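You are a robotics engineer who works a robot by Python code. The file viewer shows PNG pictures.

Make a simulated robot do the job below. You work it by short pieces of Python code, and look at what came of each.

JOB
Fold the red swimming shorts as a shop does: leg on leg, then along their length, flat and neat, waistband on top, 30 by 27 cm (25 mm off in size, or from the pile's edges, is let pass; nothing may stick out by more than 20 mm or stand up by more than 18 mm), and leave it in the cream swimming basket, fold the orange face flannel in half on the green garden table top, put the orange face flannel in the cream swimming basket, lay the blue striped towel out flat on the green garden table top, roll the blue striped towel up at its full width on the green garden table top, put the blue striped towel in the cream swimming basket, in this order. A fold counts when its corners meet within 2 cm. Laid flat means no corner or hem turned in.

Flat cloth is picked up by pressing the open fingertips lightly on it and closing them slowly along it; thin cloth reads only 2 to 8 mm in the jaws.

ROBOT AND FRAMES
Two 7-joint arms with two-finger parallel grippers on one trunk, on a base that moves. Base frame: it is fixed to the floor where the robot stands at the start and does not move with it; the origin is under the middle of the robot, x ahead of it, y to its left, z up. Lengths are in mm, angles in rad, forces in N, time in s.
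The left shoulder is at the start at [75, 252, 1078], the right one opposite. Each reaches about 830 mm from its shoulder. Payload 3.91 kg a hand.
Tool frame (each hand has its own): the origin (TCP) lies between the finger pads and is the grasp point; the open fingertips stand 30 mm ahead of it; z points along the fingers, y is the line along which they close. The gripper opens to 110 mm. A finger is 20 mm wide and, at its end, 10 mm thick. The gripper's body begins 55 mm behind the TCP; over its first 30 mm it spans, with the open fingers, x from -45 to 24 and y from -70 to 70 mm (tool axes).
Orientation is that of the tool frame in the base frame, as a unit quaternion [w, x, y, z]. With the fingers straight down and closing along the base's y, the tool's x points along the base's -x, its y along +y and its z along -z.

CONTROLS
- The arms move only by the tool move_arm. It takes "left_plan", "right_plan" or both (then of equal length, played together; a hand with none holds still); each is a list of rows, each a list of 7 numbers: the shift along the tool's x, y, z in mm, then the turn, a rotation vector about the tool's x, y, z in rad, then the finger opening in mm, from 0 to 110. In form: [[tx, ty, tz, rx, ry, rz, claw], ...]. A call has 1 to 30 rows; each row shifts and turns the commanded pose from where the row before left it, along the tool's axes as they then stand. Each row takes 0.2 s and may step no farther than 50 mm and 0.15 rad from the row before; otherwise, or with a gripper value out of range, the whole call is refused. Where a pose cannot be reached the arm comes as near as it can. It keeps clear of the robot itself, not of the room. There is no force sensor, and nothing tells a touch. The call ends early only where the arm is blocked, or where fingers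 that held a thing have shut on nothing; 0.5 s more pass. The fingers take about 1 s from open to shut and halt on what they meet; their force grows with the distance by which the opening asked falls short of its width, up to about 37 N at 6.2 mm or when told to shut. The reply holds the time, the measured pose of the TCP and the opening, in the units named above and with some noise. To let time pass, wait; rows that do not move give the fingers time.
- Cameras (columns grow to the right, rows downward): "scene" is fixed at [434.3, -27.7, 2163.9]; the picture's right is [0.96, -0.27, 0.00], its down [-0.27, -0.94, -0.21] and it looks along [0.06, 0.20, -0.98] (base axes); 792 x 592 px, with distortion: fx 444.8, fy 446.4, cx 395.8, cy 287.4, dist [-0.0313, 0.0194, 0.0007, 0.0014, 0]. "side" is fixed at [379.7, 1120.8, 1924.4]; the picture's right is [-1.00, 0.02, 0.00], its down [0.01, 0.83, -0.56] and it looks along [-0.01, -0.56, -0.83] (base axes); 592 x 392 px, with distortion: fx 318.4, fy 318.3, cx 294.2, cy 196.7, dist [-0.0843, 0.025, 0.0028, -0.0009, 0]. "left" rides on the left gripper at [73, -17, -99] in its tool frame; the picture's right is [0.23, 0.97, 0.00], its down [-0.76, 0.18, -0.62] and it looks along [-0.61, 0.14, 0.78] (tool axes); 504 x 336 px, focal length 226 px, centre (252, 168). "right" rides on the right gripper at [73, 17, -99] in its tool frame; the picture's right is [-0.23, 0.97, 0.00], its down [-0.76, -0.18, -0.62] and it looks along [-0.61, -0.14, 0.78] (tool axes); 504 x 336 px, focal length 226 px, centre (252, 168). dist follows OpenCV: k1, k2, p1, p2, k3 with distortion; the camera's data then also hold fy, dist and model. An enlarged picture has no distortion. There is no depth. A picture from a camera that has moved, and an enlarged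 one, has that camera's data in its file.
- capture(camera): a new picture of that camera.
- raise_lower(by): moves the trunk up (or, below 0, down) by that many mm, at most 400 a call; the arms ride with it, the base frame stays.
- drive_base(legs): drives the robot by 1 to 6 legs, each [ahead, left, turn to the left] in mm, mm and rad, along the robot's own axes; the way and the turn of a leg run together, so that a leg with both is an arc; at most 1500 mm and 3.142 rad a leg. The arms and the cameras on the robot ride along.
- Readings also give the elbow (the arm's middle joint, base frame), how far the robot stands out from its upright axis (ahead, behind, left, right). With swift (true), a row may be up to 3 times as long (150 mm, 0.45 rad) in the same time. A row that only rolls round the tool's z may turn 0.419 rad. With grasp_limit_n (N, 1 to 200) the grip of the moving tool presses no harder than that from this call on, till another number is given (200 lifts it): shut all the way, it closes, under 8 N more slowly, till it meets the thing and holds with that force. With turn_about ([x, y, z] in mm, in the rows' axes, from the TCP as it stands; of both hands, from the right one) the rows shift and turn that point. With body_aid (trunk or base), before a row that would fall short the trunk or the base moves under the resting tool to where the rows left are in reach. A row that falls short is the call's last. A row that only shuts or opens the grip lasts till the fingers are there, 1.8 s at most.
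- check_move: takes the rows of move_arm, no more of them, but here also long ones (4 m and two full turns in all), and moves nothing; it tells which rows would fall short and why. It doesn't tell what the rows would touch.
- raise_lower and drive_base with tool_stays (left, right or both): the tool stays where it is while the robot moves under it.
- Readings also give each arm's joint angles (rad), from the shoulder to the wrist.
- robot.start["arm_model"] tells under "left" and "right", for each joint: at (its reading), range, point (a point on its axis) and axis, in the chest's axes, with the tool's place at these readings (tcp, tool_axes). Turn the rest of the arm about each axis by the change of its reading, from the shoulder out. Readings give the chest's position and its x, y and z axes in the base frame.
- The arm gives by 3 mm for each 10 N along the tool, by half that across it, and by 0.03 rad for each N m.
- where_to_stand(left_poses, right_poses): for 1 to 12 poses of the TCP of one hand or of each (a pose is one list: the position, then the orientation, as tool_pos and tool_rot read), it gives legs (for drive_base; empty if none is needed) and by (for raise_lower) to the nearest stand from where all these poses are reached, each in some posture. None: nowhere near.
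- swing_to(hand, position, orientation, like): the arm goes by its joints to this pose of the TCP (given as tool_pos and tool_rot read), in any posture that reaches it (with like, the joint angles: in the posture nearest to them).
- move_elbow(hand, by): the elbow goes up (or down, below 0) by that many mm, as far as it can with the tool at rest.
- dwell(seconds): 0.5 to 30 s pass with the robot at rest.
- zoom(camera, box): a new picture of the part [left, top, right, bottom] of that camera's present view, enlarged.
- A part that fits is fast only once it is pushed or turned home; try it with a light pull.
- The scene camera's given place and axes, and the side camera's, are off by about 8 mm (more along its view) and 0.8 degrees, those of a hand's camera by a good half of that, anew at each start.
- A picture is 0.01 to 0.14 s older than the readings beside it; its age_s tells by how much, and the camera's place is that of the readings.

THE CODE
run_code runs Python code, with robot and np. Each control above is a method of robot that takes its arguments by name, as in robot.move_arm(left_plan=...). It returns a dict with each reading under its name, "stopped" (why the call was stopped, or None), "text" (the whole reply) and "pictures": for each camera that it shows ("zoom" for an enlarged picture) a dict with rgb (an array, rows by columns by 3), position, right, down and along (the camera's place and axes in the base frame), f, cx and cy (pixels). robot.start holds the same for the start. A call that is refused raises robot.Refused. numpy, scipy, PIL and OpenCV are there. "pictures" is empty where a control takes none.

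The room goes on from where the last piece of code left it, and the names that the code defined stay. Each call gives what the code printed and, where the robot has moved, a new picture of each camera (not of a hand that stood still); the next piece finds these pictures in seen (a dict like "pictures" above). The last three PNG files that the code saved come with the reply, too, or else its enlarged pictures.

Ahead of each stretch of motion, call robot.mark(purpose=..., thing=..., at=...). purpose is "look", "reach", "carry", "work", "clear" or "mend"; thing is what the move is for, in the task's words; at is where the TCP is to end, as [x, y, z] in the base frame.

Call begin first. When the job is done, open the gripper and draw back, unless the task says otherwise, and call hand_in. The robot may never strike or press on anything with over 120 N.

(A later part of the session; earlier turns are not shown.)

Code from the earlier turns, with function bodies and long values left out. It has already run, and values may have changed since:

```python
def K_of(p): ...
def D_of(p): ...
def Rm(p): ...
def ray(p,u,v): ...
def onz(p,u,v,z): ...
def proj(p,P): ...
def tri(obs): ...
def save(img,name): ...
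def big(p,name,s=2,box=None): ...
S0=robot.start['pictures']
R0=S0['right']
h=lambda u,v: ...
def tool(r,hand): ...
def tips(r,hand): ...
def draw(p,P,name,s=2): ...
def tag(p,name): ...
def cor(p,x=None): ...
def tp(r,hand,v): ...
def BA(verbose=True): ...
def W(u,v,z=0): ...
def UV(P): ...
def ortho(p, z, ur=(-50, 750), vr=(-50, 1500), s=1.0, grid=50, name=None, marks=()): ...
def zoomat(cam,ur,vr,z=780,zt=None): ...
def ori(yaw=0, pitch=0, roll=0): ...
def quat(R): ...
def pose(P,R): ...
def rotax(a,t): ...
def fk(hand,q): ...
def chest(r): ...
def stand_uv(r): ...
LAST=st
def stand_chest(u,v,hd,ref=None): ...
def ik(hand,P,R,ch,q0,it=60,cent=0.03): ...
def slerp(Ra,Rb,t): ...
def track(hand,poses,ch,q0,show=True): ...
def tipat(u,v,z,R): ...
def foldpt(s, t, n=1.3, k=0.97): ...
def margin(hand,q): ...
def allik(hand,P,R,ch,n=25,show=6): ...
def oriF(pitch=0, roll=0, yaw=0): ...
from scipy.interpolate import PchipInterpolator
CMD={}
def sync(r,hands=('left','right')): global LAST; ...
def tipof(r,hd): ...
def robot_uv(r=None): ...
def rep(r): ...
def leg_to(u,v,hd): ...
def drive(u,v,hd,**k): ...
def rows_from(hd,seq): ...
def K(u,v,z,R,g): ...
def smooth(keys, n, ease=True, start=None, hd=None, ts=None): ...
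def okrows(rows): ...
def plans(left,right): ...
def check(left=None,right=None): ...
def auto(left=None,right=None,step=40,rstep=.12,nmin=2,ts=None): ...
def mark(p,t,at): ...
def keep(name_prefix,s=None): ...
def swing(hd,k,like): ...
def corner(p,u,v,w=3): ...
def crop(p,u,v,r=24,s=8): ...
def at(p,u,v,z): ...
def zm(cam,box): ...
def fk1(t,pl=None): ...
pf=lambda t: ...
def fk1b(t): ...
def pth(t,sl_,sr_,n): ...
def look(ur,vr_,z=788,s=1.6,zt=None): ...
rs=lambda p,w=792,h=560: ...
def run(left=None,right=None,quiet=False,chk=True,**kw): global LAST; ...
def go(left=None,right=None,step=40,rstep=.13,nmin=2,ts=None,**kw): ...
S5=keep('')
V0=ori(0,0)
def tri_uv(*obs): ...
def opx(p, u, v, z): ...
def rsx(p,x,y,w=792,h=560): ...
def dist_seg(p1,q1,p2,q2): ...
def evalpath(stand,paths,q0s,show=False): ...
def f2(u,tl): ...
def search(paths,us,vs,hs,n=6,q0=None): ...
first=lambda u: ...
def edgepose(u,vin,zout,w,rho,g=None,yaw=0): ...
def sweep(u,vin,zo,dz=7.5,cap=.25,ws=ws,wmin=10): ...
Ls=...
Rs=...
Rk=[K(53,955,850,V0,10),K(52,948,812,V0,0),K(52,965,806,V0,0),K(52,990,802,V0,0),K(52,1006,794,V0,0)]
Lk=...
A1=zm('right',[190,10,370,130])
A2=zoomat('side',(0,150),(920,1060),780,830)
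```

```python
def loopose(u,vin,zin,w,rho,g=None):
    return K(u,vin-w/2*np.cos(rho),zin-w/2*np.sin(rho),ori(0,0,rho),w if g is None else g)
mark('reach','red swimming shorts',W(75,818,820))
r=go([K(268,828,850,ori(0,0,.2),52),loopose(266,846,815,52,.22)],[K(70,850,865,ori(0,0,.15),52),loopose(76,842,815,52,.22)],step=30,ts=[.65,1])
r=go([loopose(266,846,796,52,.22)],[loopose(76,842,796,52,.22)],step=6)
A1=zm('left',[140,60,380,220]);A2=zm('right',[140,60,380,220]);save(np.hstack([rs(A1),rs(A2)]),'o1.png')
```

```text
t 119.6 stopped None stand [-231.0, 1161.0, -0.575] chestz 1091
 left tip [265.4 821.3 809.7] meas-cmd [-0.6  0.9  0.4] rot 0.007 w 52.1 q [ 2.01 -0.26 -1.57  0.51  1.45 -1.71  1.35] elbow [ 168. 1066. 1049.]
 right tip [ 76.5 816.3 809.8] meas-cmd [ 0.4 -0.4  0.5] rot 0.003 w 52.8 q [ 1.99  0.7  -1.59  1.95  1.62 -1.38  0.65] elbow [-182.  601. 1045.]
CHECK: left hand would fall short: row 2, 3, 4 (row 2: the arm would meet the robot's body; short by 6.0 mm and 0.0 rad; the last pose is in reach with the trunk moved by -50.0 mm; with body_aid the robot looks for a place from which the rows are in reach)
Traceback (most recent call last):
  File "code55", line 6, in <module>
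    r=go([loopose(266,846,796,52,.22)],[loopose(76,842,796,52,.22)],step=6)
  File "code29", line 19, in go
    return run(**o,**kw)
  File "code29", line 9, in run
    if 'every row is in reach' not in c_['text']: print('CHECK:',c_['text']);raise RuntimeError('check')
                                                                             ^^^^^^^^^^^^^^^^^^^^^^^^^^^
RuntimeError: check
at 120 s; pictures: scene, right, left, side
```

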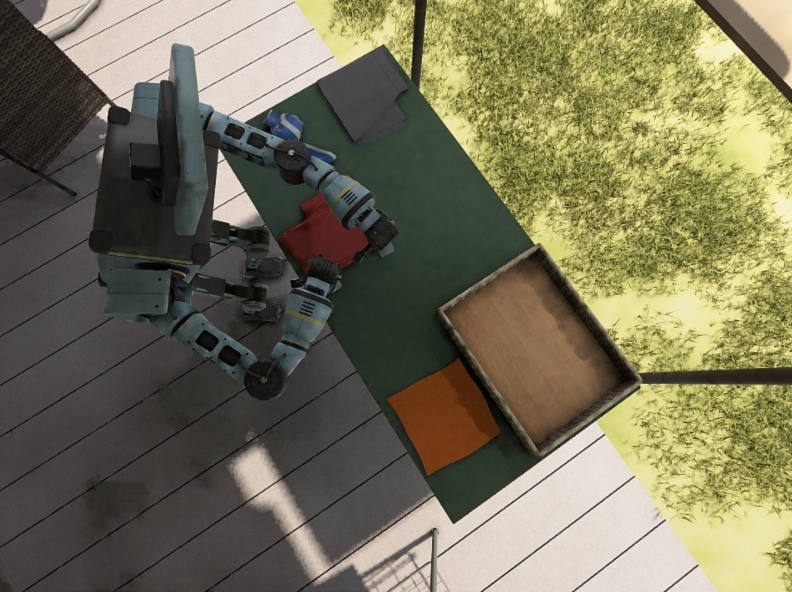

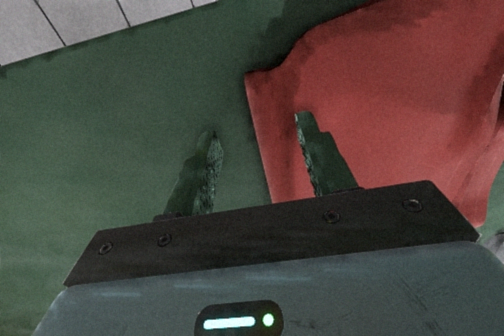

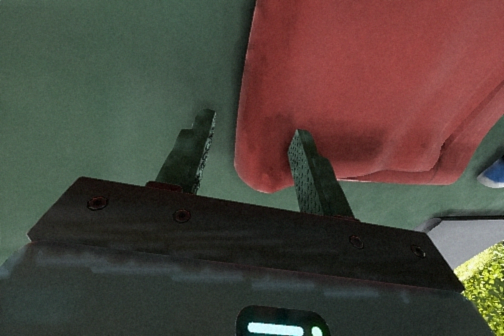

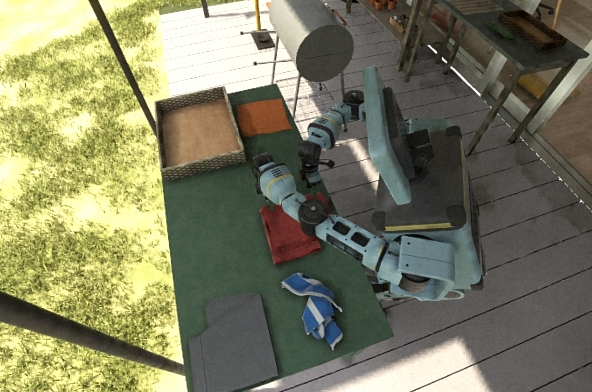

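```python
def hang(cu,cv,z,yaw,tilt,sep=190):
    # yaw 0: fold line along u (left hand far); pi/2: along v. tilt>0: fingers point away from the hems' side
    dvec=np.array([np.cos(yaw),np.sin(yaw)])*sep/2;R=ori(yaw,0,-tilt)
    return K(cu+dvec[0],cv+dvec[1],z,R,0),K(cu-dvec[0],cv-dvec[1],z,R,0)
def ahead(stand,d,l=0): return stand[0]+d*np.cos(stand[2])-l*np.sin(stand[2]),stand[1]+d*np.sin(stand[2])+l*np.cos(stand[2])
for stand in [(-260,1010,-.55),(-270,980,-.45),(-300,1000,-.5),(-280,950,-.4)]:
    seq=[(loopose(266,846,796,52,.22),loopose(76,842,796,52,.22)),(loopose(266,846,796,10,.3),loopose(76,842,796,10,.3)),hang(171,860,950,0,0),hang(171,850,1080,.3,.15),hang(*ahead(stand,540),1140,np.pi/2+stand[2],.45)]
    print(stand,evalpath(stand,{'left':[s[0] for s in seq],'right':[s[1] for s in seq]},{h_:LAST[h_+'_joint angles'] for h_ in CMD},show=stand==(-270,980,-.45)))
for stand in[(-120,352,0),(-150,352,0)]:
    seq=[hang(*ahead(stand,540),1140,np.pi/2,.45),hang(640,355,1100,np.pi/2,.5),hang(635,355,1045,np.pi/2,.5),hang(500,355,920,np.pi/2,.5),hang(385,355,820,np.pi/2,.25),hang(350,355,810,np.pi/2,0)]
    print(stand,evalpath(stand,{'left':[s[0] for s in seq],'right':[s[1] for s in seq]},{'left':[2.4,.6,-1.5,1.6,1.5,-1.4,2.6],'right':[2.4,.6,-1.5,1.6,1.5,-1.4,-.4]},show=True))
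```

```text
(-260, 1010, -0.55) (np.float64(0.22), np.float64(0.5), 190, 46)
left [266. 814. 820.] [ 2.07  0.23 -1.74  1.31  1.57 -1.61  1.53] err 0 m 0.40 elb [313. 298. 154.] wr [486.  46. 193.]
left [266. 832. 823.] [ 2.14  0.22 -1.86  1.32  1.66 -1.61  1.53] err 0 m 0.40 elb [303. 298. 172.] wr [485.  49. 192.]
left [266. 860. 980.] [ 2.36  0.5  -1.64  1.62  1.79 -1.61  1.56] err 0 m 0.40 elb [238. 386. 215.] wr [368. 124. 315.]
left [ 260.  882. 1110.] [ 2.6   0.58 -1.59  1.61  1.96 -1.65  1.82] err 0 m 0.36 elb [172. 411. 252.] wr [273. 163. 406.]
left [ 246.  836. 1167.] [ 2.68  0.45 -1.52  1.65  1.69 -1.67  2.78] err 0 m 0.22 elb [158. 370. 281.] wr [204.  94. 412.]
right [ 76. 810. 820.] [ 1.95  0.38 -1.63  1.99  1.47 -1.32  1.16] err 0 m 0.52 elb [ 319. -348.  116.] wr [341. -40. 105.]
right [ 76. 828. 823.] [ 1.91  0.37 -1.6   1.99  1.48 -1.28  1.16] err 0 m 0.52 elb [ 323. -345.  107.] wr [339. -37. 104.]
right [ 76. 860. 980.] [ 2.33  0.13 -1.49  1.9   1.81 -1.6   1.33] err 0 m 0.41 elb [ 261. -264.  232.] wr [221.  42. 226.]
right [  79.  826. 1110.] [ 2.69  0.15 -1.49  1.74  2.06 -1.74  0.86] err 0 m 0.27 elb [ 164. -273.  301.] wr [154.  34. 334.]
right [ 163.  665. 1167.] [ 2.65  0.45 -1.47  1.66  1.66 -1.7  -0.35] err 0 m 0.31 elb [ 165. -370.  277.] wr [203. -96. 412.]
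(-270, 980, -0.45) (np.float64(0.22), np.float64(0.3), 190, 44)
(-300, 1000, -0.5) (np.float64(0.22), np.float64(0.3), 186, 62)
(-280, 950, -0.4) (np.float64(0.22), np.float64(0.3), 187, 43)
left [ 407.  447. 1167.] [ 2.68  0.45 -1.52  1.65  1.69 -1.67  2.78] err 0 m 0.22 elb [158. 370. 281.] wr [204.  94. 412.]
left [ 626.  450. 1126.] [ 2.54 -0.04 -1.92  0.46  1.86 -1.35  2.05] err 0 m 0.21 elb [215. 211. 268.] wr [407.  97. 482.]
left [ 621.  450. 1071.] [ 2.5   0.09 -1.89  0.77  1.73 -1.26  2.23] err 0 m 0.47 elb [228. 255. 262.] wr [431.  97. 432.]
left [486. 450. 946.] [ 1.81  0.38 -1.07  1.7   0.85 -1.75  2.63] err 0 m 0.26 elb [326. 353.  90.] wr [380.  97. 255.]
left [378. 450. 849.] [ 1.58  0.45 -1.09  1.95  0.93 -1.86  2.8 ] err 0 m 0.15 elb [331. 372.  17.] wr [367.  98. 154.]
left [350. 450. 840.] [ 1.69  0.47 -1.22  1.87  1.25 -1.82  2.86] err 0 m 0.14 elb [325. 379.  48.] wr [385.  98. 161.]
right [ 407.  257. 1167.] [ 2.65  0.45 -1.47  1.66  1.66 -1.7  -0.35] err 0 m 0.31 elb [ 165. -370.  277.] wr [203. -96. 412.]
right [ 626.  260. 1126.] [ 2.45 -0.04 -1.52  0.44  1.45 -1.45 -1.09] err 0 m 0.19 elb [ 229. -208.  257.] wr [407. -93. 481.]
right [ 621.  260. 1071.] [ 2.37  0.1  -1.53  0.76  1.39 -1.4  -0.9 ] err 0 m 0.50 elb [ 253. -256.  240.] wr [431. -93. 432.]
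right [486. 260. 946.] [ 2.23  0.46 -1.63  1.69  1.2  -1.39 -0.29] err 0 m 0.61 elb [ 267. -372.  191.] wr [380. -93. 255.]
right [378. 260. 849.] [ 2.08  0.52 -1.68  1.94  1.25 -1.43 -0.11] err 0 m 0.57 elb [ 287. -391.  146.] wr [366. -92. 154.]
right [350. 260. 840.] [ 2.05  0.5  -1.65  1.87  1.49 -1.48 -0.2 ] err 0 m 0.52 elb [ 292. -386.  140.] wr [385. -92. 161.]
(-120, 352, 0) (np.float64(0.14), np.float64(0.6), 190, 79)
left [ 377.  447. 1167.] [ 2.68  0.45 -1.52  1.65  1.69 -1.67  2.78] err 0 m 0.22 elb [158. 370. 281.] wr [204.  94. 412.]
left [ 626.  450. 1126.] [ 2.45 -0.16 -1.64  0.17  1.58 -1.38  1.9 ] err 16 m -0.08 elb [228. 171. 249.] wr [420. 102. 480.]
left [ 621.  450. 1071.] [ 2.36 -0.14 -1.48  0.22  1.39 -1.35  1.94] err 1 m -0.03 elb [248. 177. 233.] wr [456.  98. 446.]
left [486. 450. 946.] [ 1.83  0.35 -1.07  1.57  0.84 -1.7   2.55] err 0 m 0.31 elb [328. 340.  97.] wr [406.  97. 271.]
left [378. 450. 849.] [ 1.62  0.43 -1.1   1.83  0.94 -1.81  2.73] err 0 m 0.20 elb [333. 366.  29.] wr [392.  98. 169.]
left [350. 450. 840.] [ 1.74  0.45 -1.25  1.75  1.27 -1.77  2.79] err 0 m 0.22 elb [326. 372.  63.] wr [411.  97. 177.]
right [ 377.  257. 1167.] [ 2.65  0.45 -1.47  1.66  1.66 -1.7  -0.35] err 0 m 0.31 elb [ 165. -370.  277.] wr [203. -96. 412.]
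right [ 626.  260. 1126.] [ 2.44 -0.15 -1.45  0.18  1.39 -1.39 -1.23] err 16 m -0.07 elb [ 227. -171.  249.] wr [419. -98. 480.]
right [ 621.  260. 1071.] [ 2.35 -0.15 -1.42  0.21  1.33 -1.35 -1.2 ] err 2 m -0.04 elb [ 247. -173.  232.] wr [455. -93. 446.]
right [486. 260. 946.] [ 2.11  0.41 -1.47  1.56  1.11 -1.46 -0.42] err 0 m 0.55 elb [ 290. -359.  165.] wr [405. -93. 271.]
right [378. 260. 849.] [ 1.96  0.5  -1.53  1.83  1.19 -1.52 -0.23] err 0 m 0.49 elb [ 303. -384.  118.] wr [392. -93. 169.]
right [350. 260. 840.] [ 1.95  0.47 -1.52  1.75  1.43 -1.57 -0.3 ] err 0 m 0.43 elb [ 307. -377.  118.] wr [410. -93. 177.]
(-150, 352, 0) (np.float64(-0.08), np.float64(19.6), 190, 79)
at 120 s; pictures: none, as the robot has not moved
```

```python
mark('reach','red swimming shorts',W(76,816,820))
r=drive(-275,1000,-.48,tool_stays='both')
r=go([loopose(266,846,796,52,.22)],[loopose(76,842,796,52,.22)],step=6)
A1=zm('left',[140,60,380,220]);A2=zm('right',[140,60,380,220]);save(np.hstack([rs(A1),rs(A2)]),'o1.png')
```

```text
t 123.8 stopped None stand [-275.0, 997.0, -0.483] chestz 1090
 left tip [265.8 819.8 809.7] meas-cmd [0. 0. 0.] rot 0.000 w 52.1 q [ 2.01  0.23 -1.57  1.27  1.47 -1.73  1.52] elbow [ 222. 1077. 1044.]
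 right tip [ 76.3 816.  809.8] meas-cmd [0. 0. 0.] rot 0.000 w 52.8 q [ 2.    0.39 -1.61  1.96  1.54 -1.34  1.08] elbow [ -90.  509. 1040.]
t 125.1 stopped None stand [-275.0, 997.0, -0.483] chestz 1090
 left tip [265.6 820.2 791.3] meas-cmd [-0.5 -0.2  1. ] rot 0.006 w 51.8 q [ 1.98  0.23 -1.58  1.26  1.44 -1.71  1.52] elbow [ 220. 1078. 1034.]
 right tip [ 76.1 816.9 792.3] meas-cmd [0.  0.3 2. ] rot 0.002 w 52.5 q [ 1.96  0.39 -1.63  1.96  1.5  -1.32  1.08] elbow [ -90.  510. 1030.]
at 125 s; pictures: scene, right, left, side, o1.png
```

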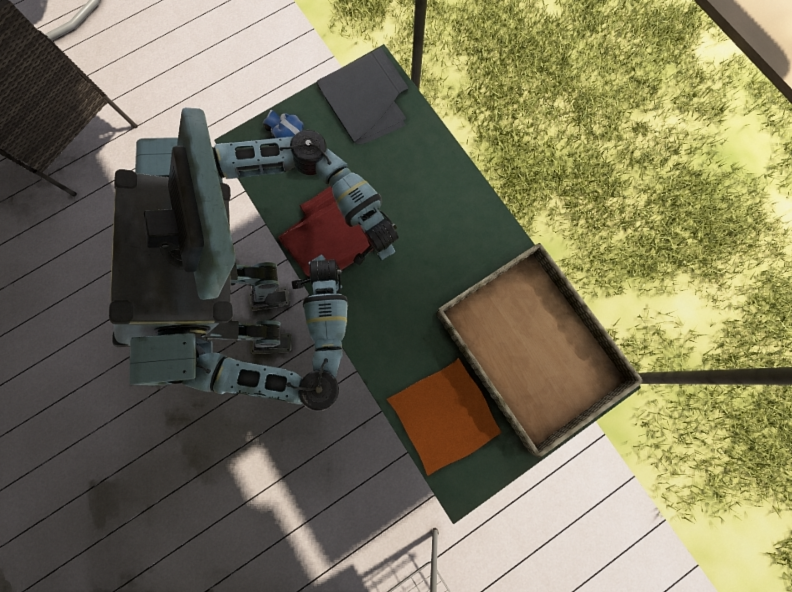

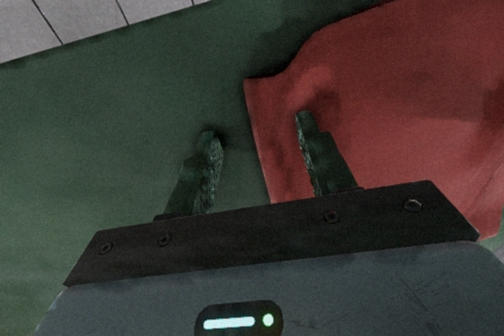

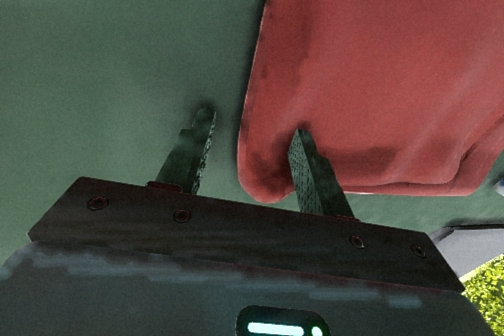

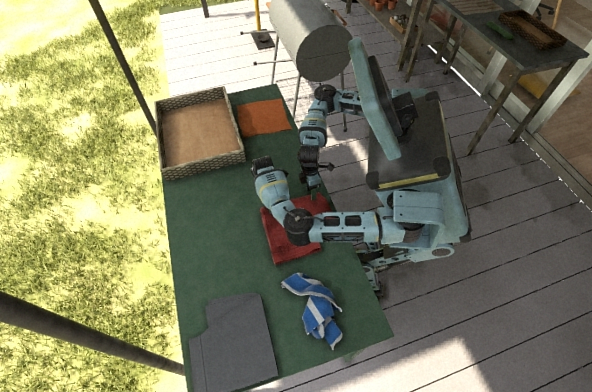

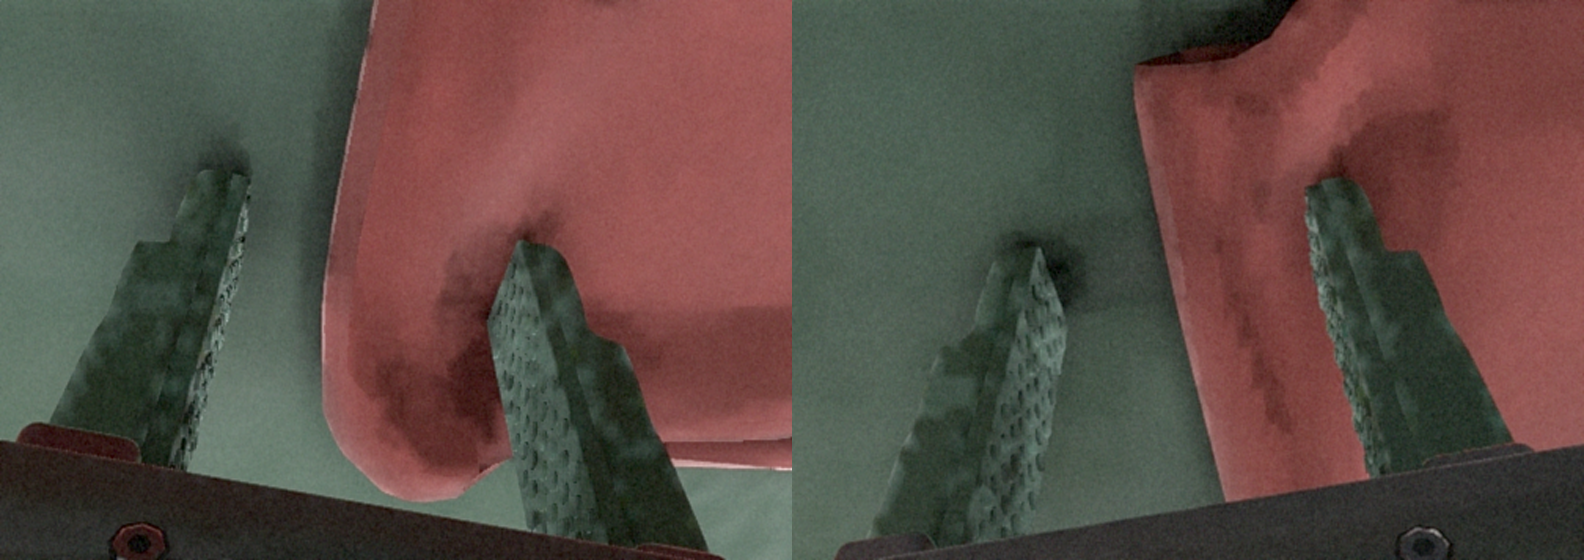

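```python
mark('work','red swimming shorts',W(76,837,820))
ws2=[46,40,34,28,22,16,10,0,0,0]
def sw2(u,vin,zin):
    return [loopose(u,vin,zin,max(w,10),min(.3,np.arcsin(13/(max(w,10)+7))),g=w) for w in ws2]
r=run(sw2(266,846,796),sw2(76,842,796.3))
A1=zm('left',[140,40,380,200]);A2=zm('right',[140,40,380,200]);save(np.hstack([rs(A1),rs(A2)]),'o1.png')
```

```text
t 127.8 stopped None stand [-275.0, 997.0, -0.483] chestz 1090
 left tip [265.  841.1 795.3] meas-cmd [-0.9 -0.1  0.8] rot 0.004 w 7.0 q [ 1.98  0.24 -1.6   1.27  1.45 -1.78  1.52] elbow [ 222. 1080. 1036.]
 right tip [ 76.5 837.5 798. ] meas-cmd [0.3 0.2 3.1] rot 0.007 w 8.8 q [ 1.93  0.38 -1.6   1.96  1.52 -1.27  1.08] elbow [ -90.  512. 1021.]
at 128 s; pictures: scene, right, left, side, o1.png
```

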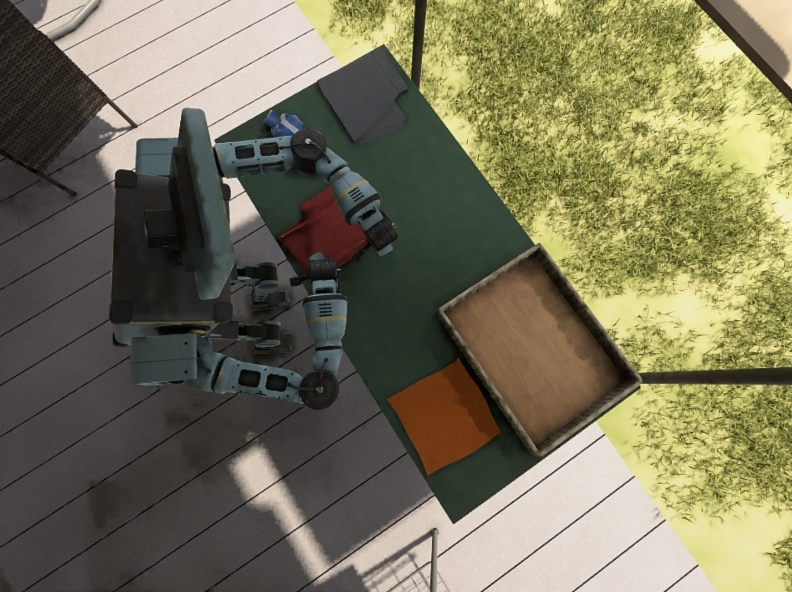

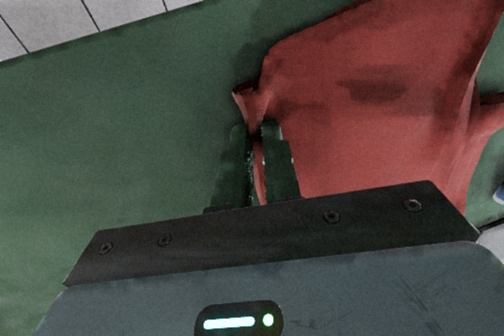

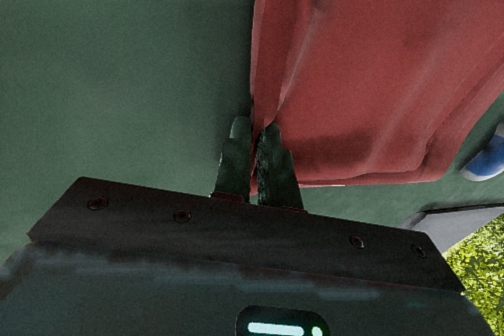

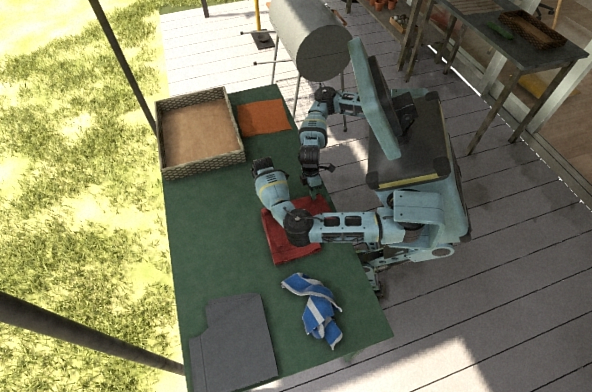

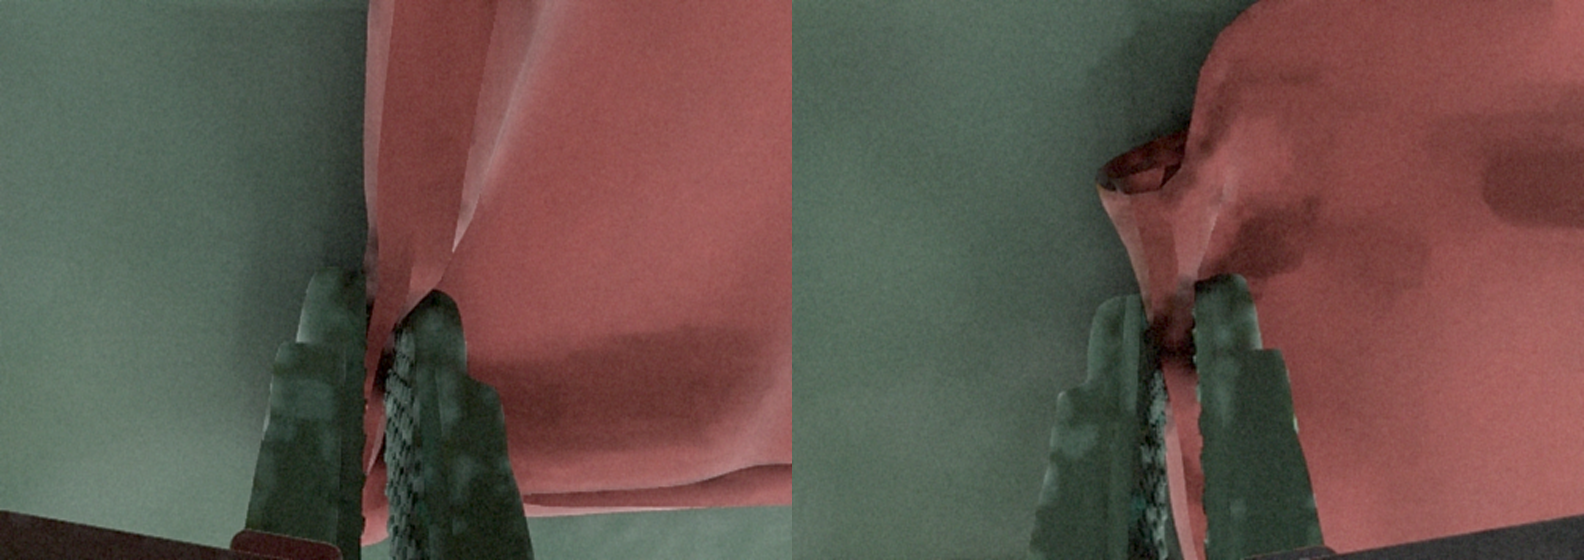

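```python
mark('carry','red swimming shorts',W(171,870,1000))
k1_=hang(171,845,825,0,-.2);k2_=hang(171,868,900,0,-.05);k3_=hang(171,885,975,0,0)
r=go([k1_[0],k2_[0],k3_[0]],[k1_[1],k2_[1],k3_[1]],step=22)
A1=zm('left',[100,0,420,213]);A2=zm('right',[100,0,420,213]);save(np.hstack([rs(A1),rs(A2)]),'o1.png')
A3=zoomat('scene',(0,330),(760,1100),780,980);A4=zoomat('side',(0,330),(760,1100),780,980);save(np.hstack([rs(A3),rs(A4)]),'o2.png')
```

```text
t 130.7 stopped None stand [-275.0, 997.0, -0.483] chestz 1090
 left tip [265.6 885.  974.6] meas-cmd [-0.4  0.1 -0.4] rot 0.003 w 6.6 q [ 2.25  0.55 -1.42  1.63  1.7  -1.79  1.59] elbow [ 240. 1184. 1124.]
 right tip [ 76.1 885.2 974.9] meas-cmd [ 0.2  0.2 -0.1] rot 0.004 w 7.3 q [ 2.34  0.06 -1.42  1.82  1.83 -1.67  1.3 ] elbow [ -33.  600. 1157.]
at 131 s; pictures: scene, right, left, side, o1.png, o2.png
```

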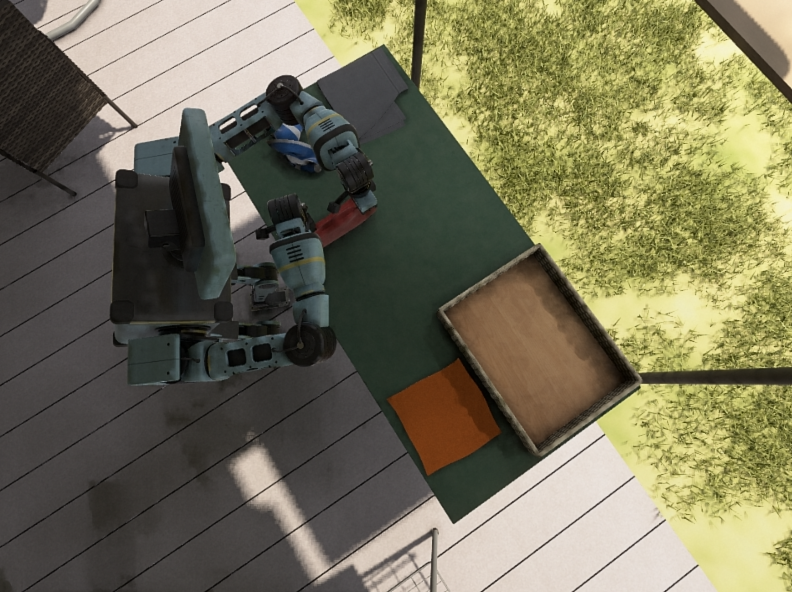

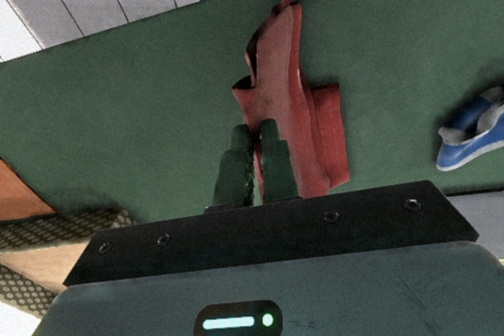

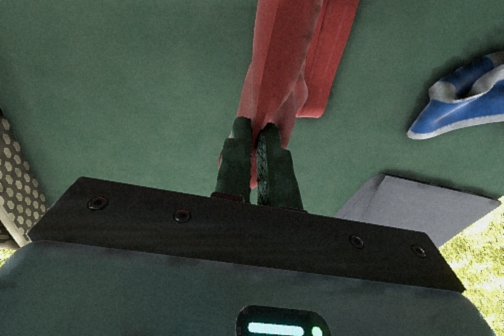

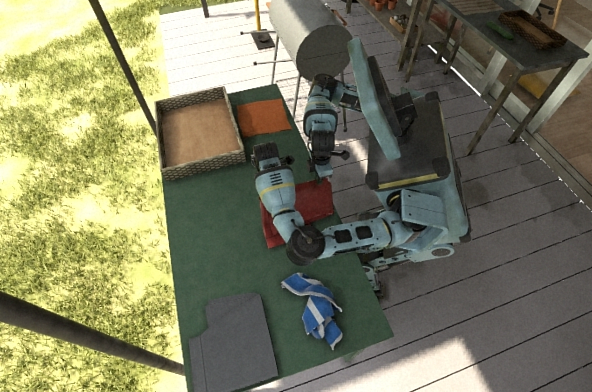

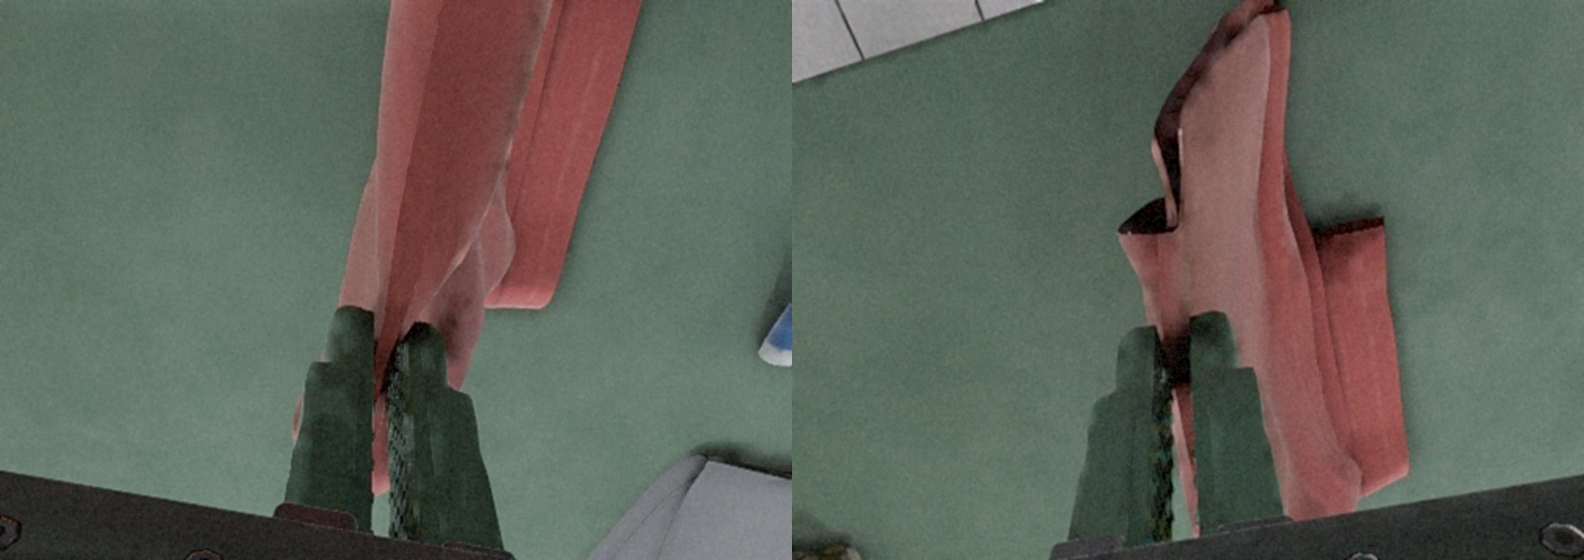

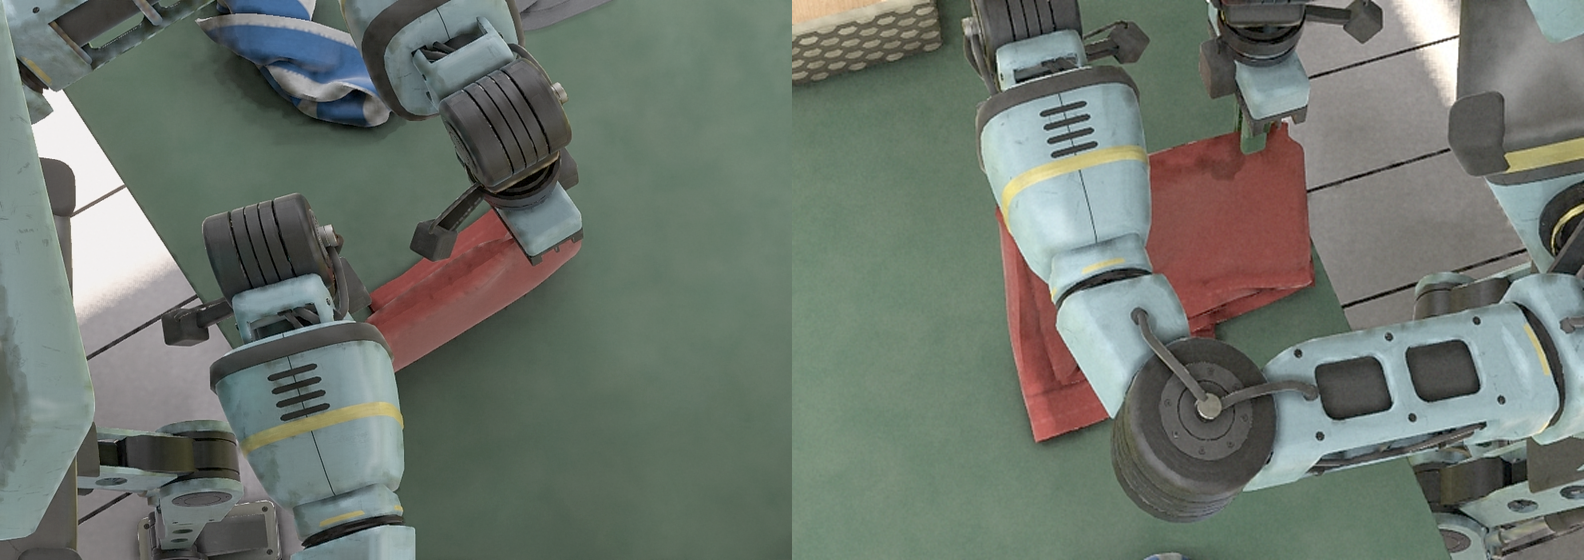

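```python
B1=zoomat('scene',(285,700),(20,545),780,860);B2=zoomat('side',(285,700),(20,545),780,860)
big(B1,'o1.png',2);big(B2,'o2.png',2)
```

```text
at 131 s; pictures: o1.png, o2.png
```

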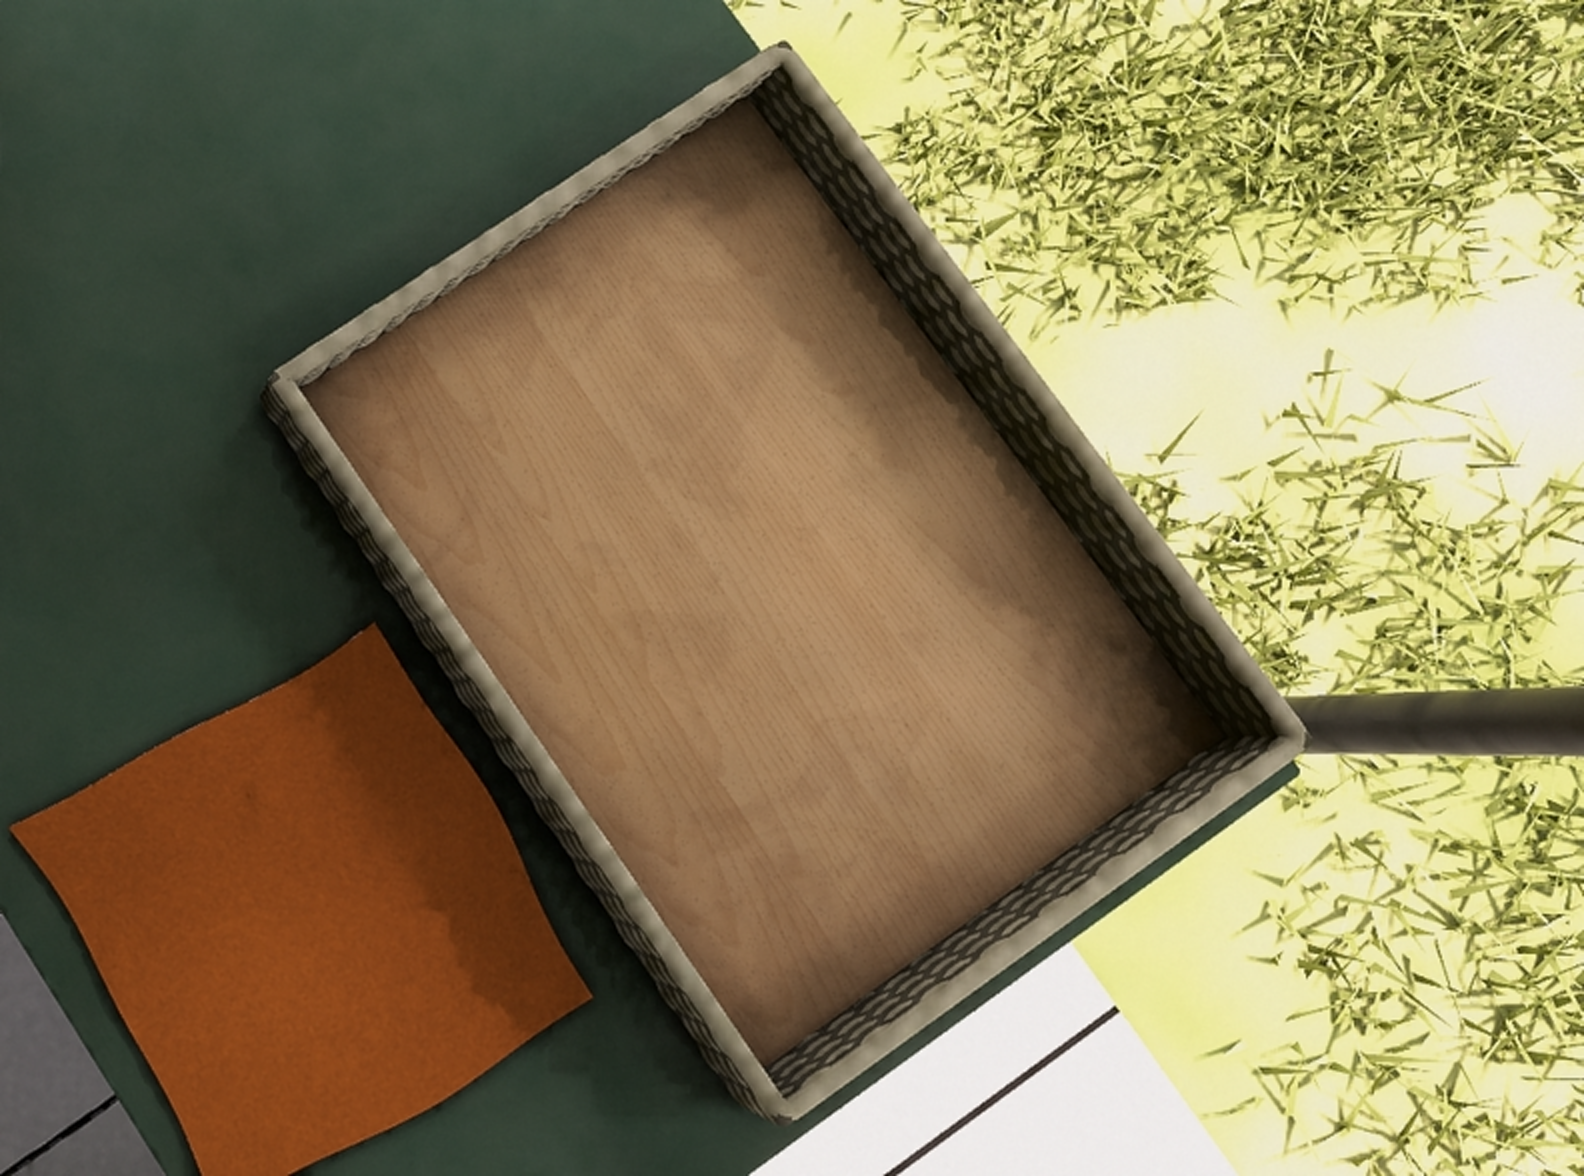

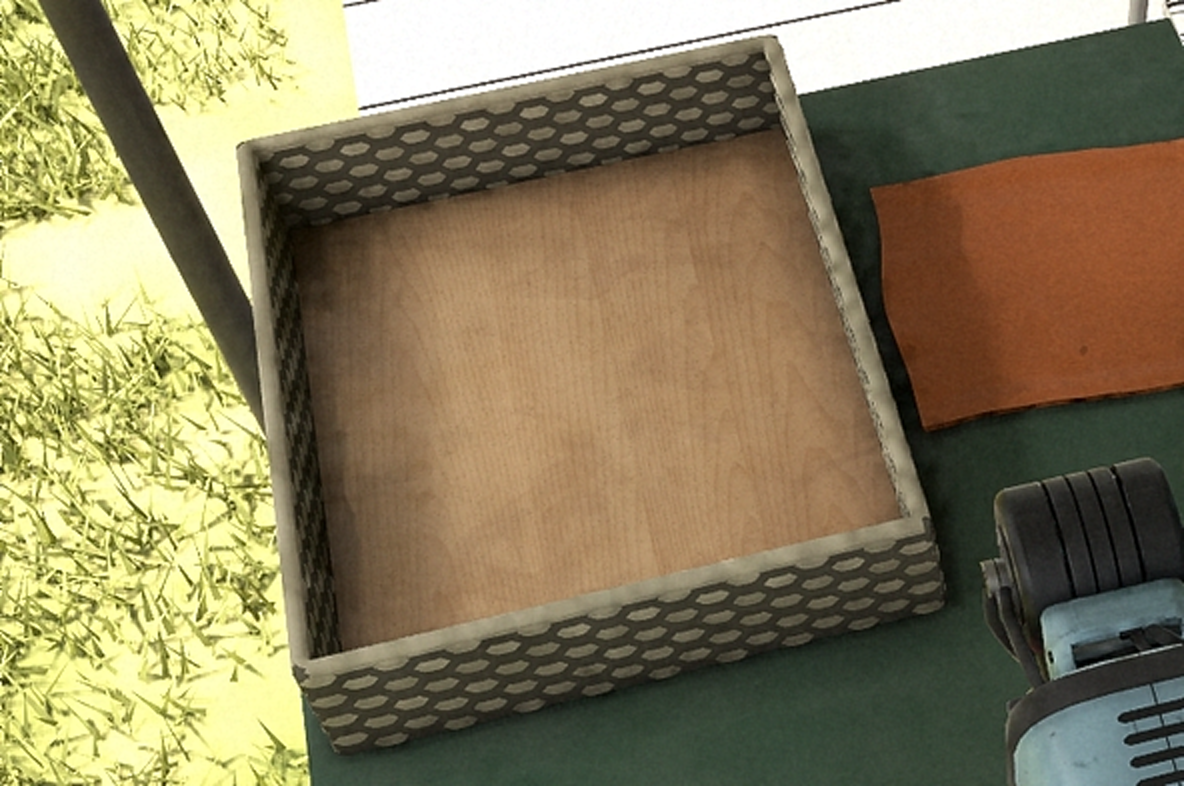

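```python
print('floor FR',tri_uv((B1,*h(1217,733)),(B2,*h(293,228))))
print('rim in NL',tri_uv((B1,*h(298,386)),(B2,*h(908,517))))
print('rim in FL',tri_uv((B1,*h(782,66)),(B2,*h(310,659))))
print('rim in FR',tri_uv((B1,*h(1280,737)),(B2,*h(258,161))))
print('rim in NR',tri_uv((B1,*h(786,1098)),(B2,*h(764,52))))
print('floor FL',at(B1,*h(750,97),785),'outer bottom',at(B2,*h(944,610),778),at(B2,*h(335,752),778))
print('flannel',[tri_uv((B1,*h(*p1)),(B2,*h(*p2))) for p1,p2 in(((374,623),(924,428)),((592,996),(870,188)))])
stand=robot_uv();print(stand)
ks=[hang(175,880,1040,0.02,0),hang(185,850,1100,.3,.12),hang(*ahead(stand,530),1145,np.pi/2+stand[2],.45)]
o=auto([k[0] for k in ks],[k[1] for k in ks],step=30,rstep=.09);print(len(o['left']));check(**o)
print(min(np.linalg.norm(l[0]+l[1][:,2]*30-r_[0]-r_[1][:,2]*30) for l,r_ in zip(o['left'],o['right'])))
```

```text
floor FR (array([667.6,  49.3, 790.9]), [1.0, 1.0])
rim in NL (array([313.6, 517.2, 852.8]), [0.6, 0.6])
rim in FL (array([670.2, 519.2, 855.7]), [1.1, 1.1])
rim in FR (array([671.7,  43.2, 846.7]), [0.3, 0.3])
rim in NR (array([315.4,  41.7, 849.7]), [0.0, 0.0])
floor FL [671.7 519.2 785. ] outer bottom [305.4 531.2 778. ] [684.3 524.6 778. ]
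flannel [(array([282.5, 377.2, 783.9]), [0.4, 0.4]), (array([266.7, 129.9, 784.2]), [0.6, 0.6])]
(np.float64(-275.0), np.float64(997.0), np.float64(-0.483))
20
every row is in reach
189.09112631811396
at 131 s; pictures: scene, side
```

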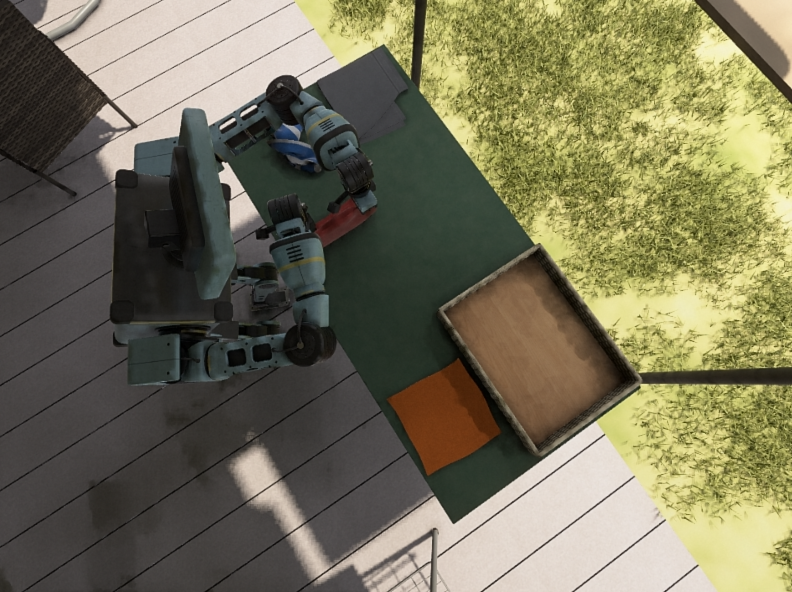

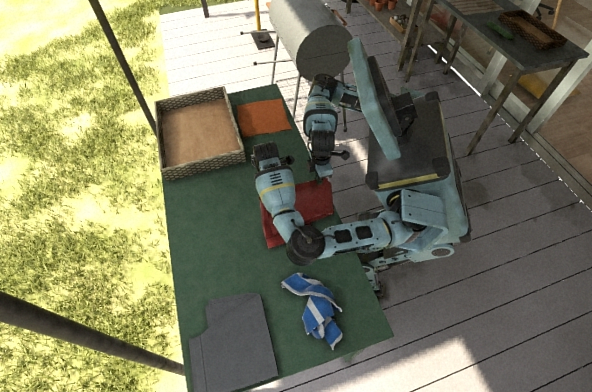

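```python
sc=S0['scene'];sd=tag(seen['side'],'side')
print('foot',at(sc,435,530,0),at(sd,345,129,0),tri_uv((sc,435,530),(sd,345,129)))
for z in(800,900,1000): print(z,'drum',at(sd,325,80,z),at(sd,297,55,z),at(sd,353,55,z))
print('table leg foot',at(R0,187,80,0),at(S5['right'],0,0,0) if 0 else '')
z_=zm('side',[240,0,400,140]);big(z_,'o1.png',2)
```

```text
foot [-120.7 -214.5    0. ] [-629.5 -237.     0. ] (array([-244.7,   34.5,  438.7]), [202.4, 202.4])
800 drum [-263.    89.9  800. ] [-190.2 -206.7  800. ] [-524.4  -98.4  800. ]
900 drum [-206.5  217.8  900. ] [-140.2  -52.5  900. ] [-444.8   46.2  900. ]
1000 drum [-150.1  345.7 1000. ] [ -90.2  101.6 1000. ] [-365.2  190.7 1000. ]
table leg foot [49.4 43.   0. ]
at 131 s; pictures: o1.png
```

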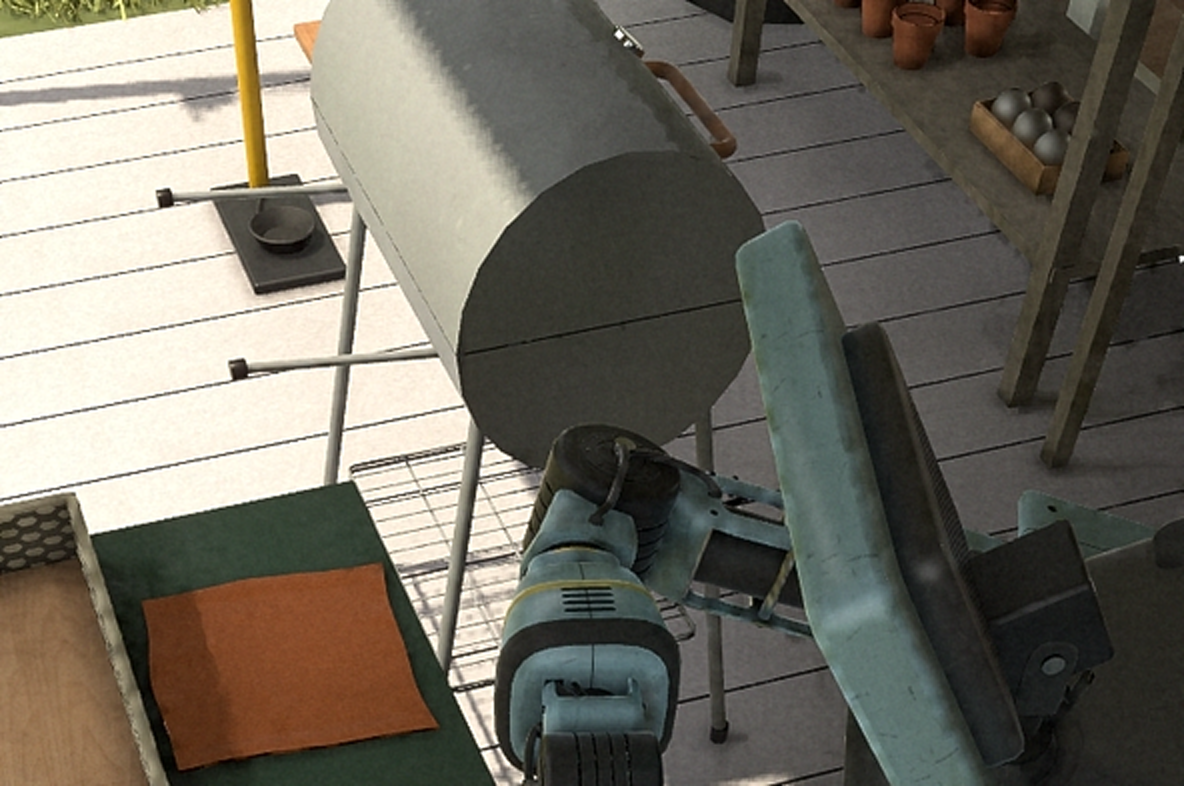

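```python
def pairpath(ps,n,fn=None,ts=None):
    fn=fn or hang;ps=np.array(ps,float)
    if ts is None:
        dl=np.maximum(np.linalg.norm(np.diff(ps[:,:3],axis=0),axis=1),250*np.abs(np.diff(ps[:,3:5],axis=0)).max(1));s=np.concatenate([[0],np.cumsum(dl)]);s/=s[-1]
    else: s=np.array([0]+list(ts))
    f=PchipInterpolator(s,ps);x=np.arange(1,n+1)/n;x=.4*x+.6*(.5-.5*np.cos(np.pi*x))
    ks=[fn(*f(t)) for t in x];return [k[0] for k in ks],[k[1] for k in ks]
mark('carry','red swimming shorts',W(410,360,1175))
r=run(*pairpath([(171,885,975,0,0),(175,882,1045,0.02,0),(185,850,1105,.3,.12),(*ahead(stand,530),1150,np.pi/2+stand[2],.45)],20))
A4=zoomat('side',(0,400),(560,1000),780,1150);big(A4,'o1.png',2)
```

```text
t 135.2 stopped None stand [-275.0, 997.0, -0.483] chestz 1091
 left tip [ 237.   833.2 1150.4] meas-cmd [-1.4 -1.5  0.4] rot 0.009 w 6.3 q [ 2.68  0.44 -1.47  1.66  1.69 -1.7   2.8 ] elbow [ 195. 1169. 1250.]
 right tip [ 150.3  667.8 1151.2] meas-cmd [0.1 0.9 1.3] rot 0.009 w 6.6 q [ 2.6   0.45 -1.37  1.66  1.63 -1.78 -0.35] elbow [-137.  511. 1232.]
at 136 s; pictures: scene, right, left, side, o1.png
```

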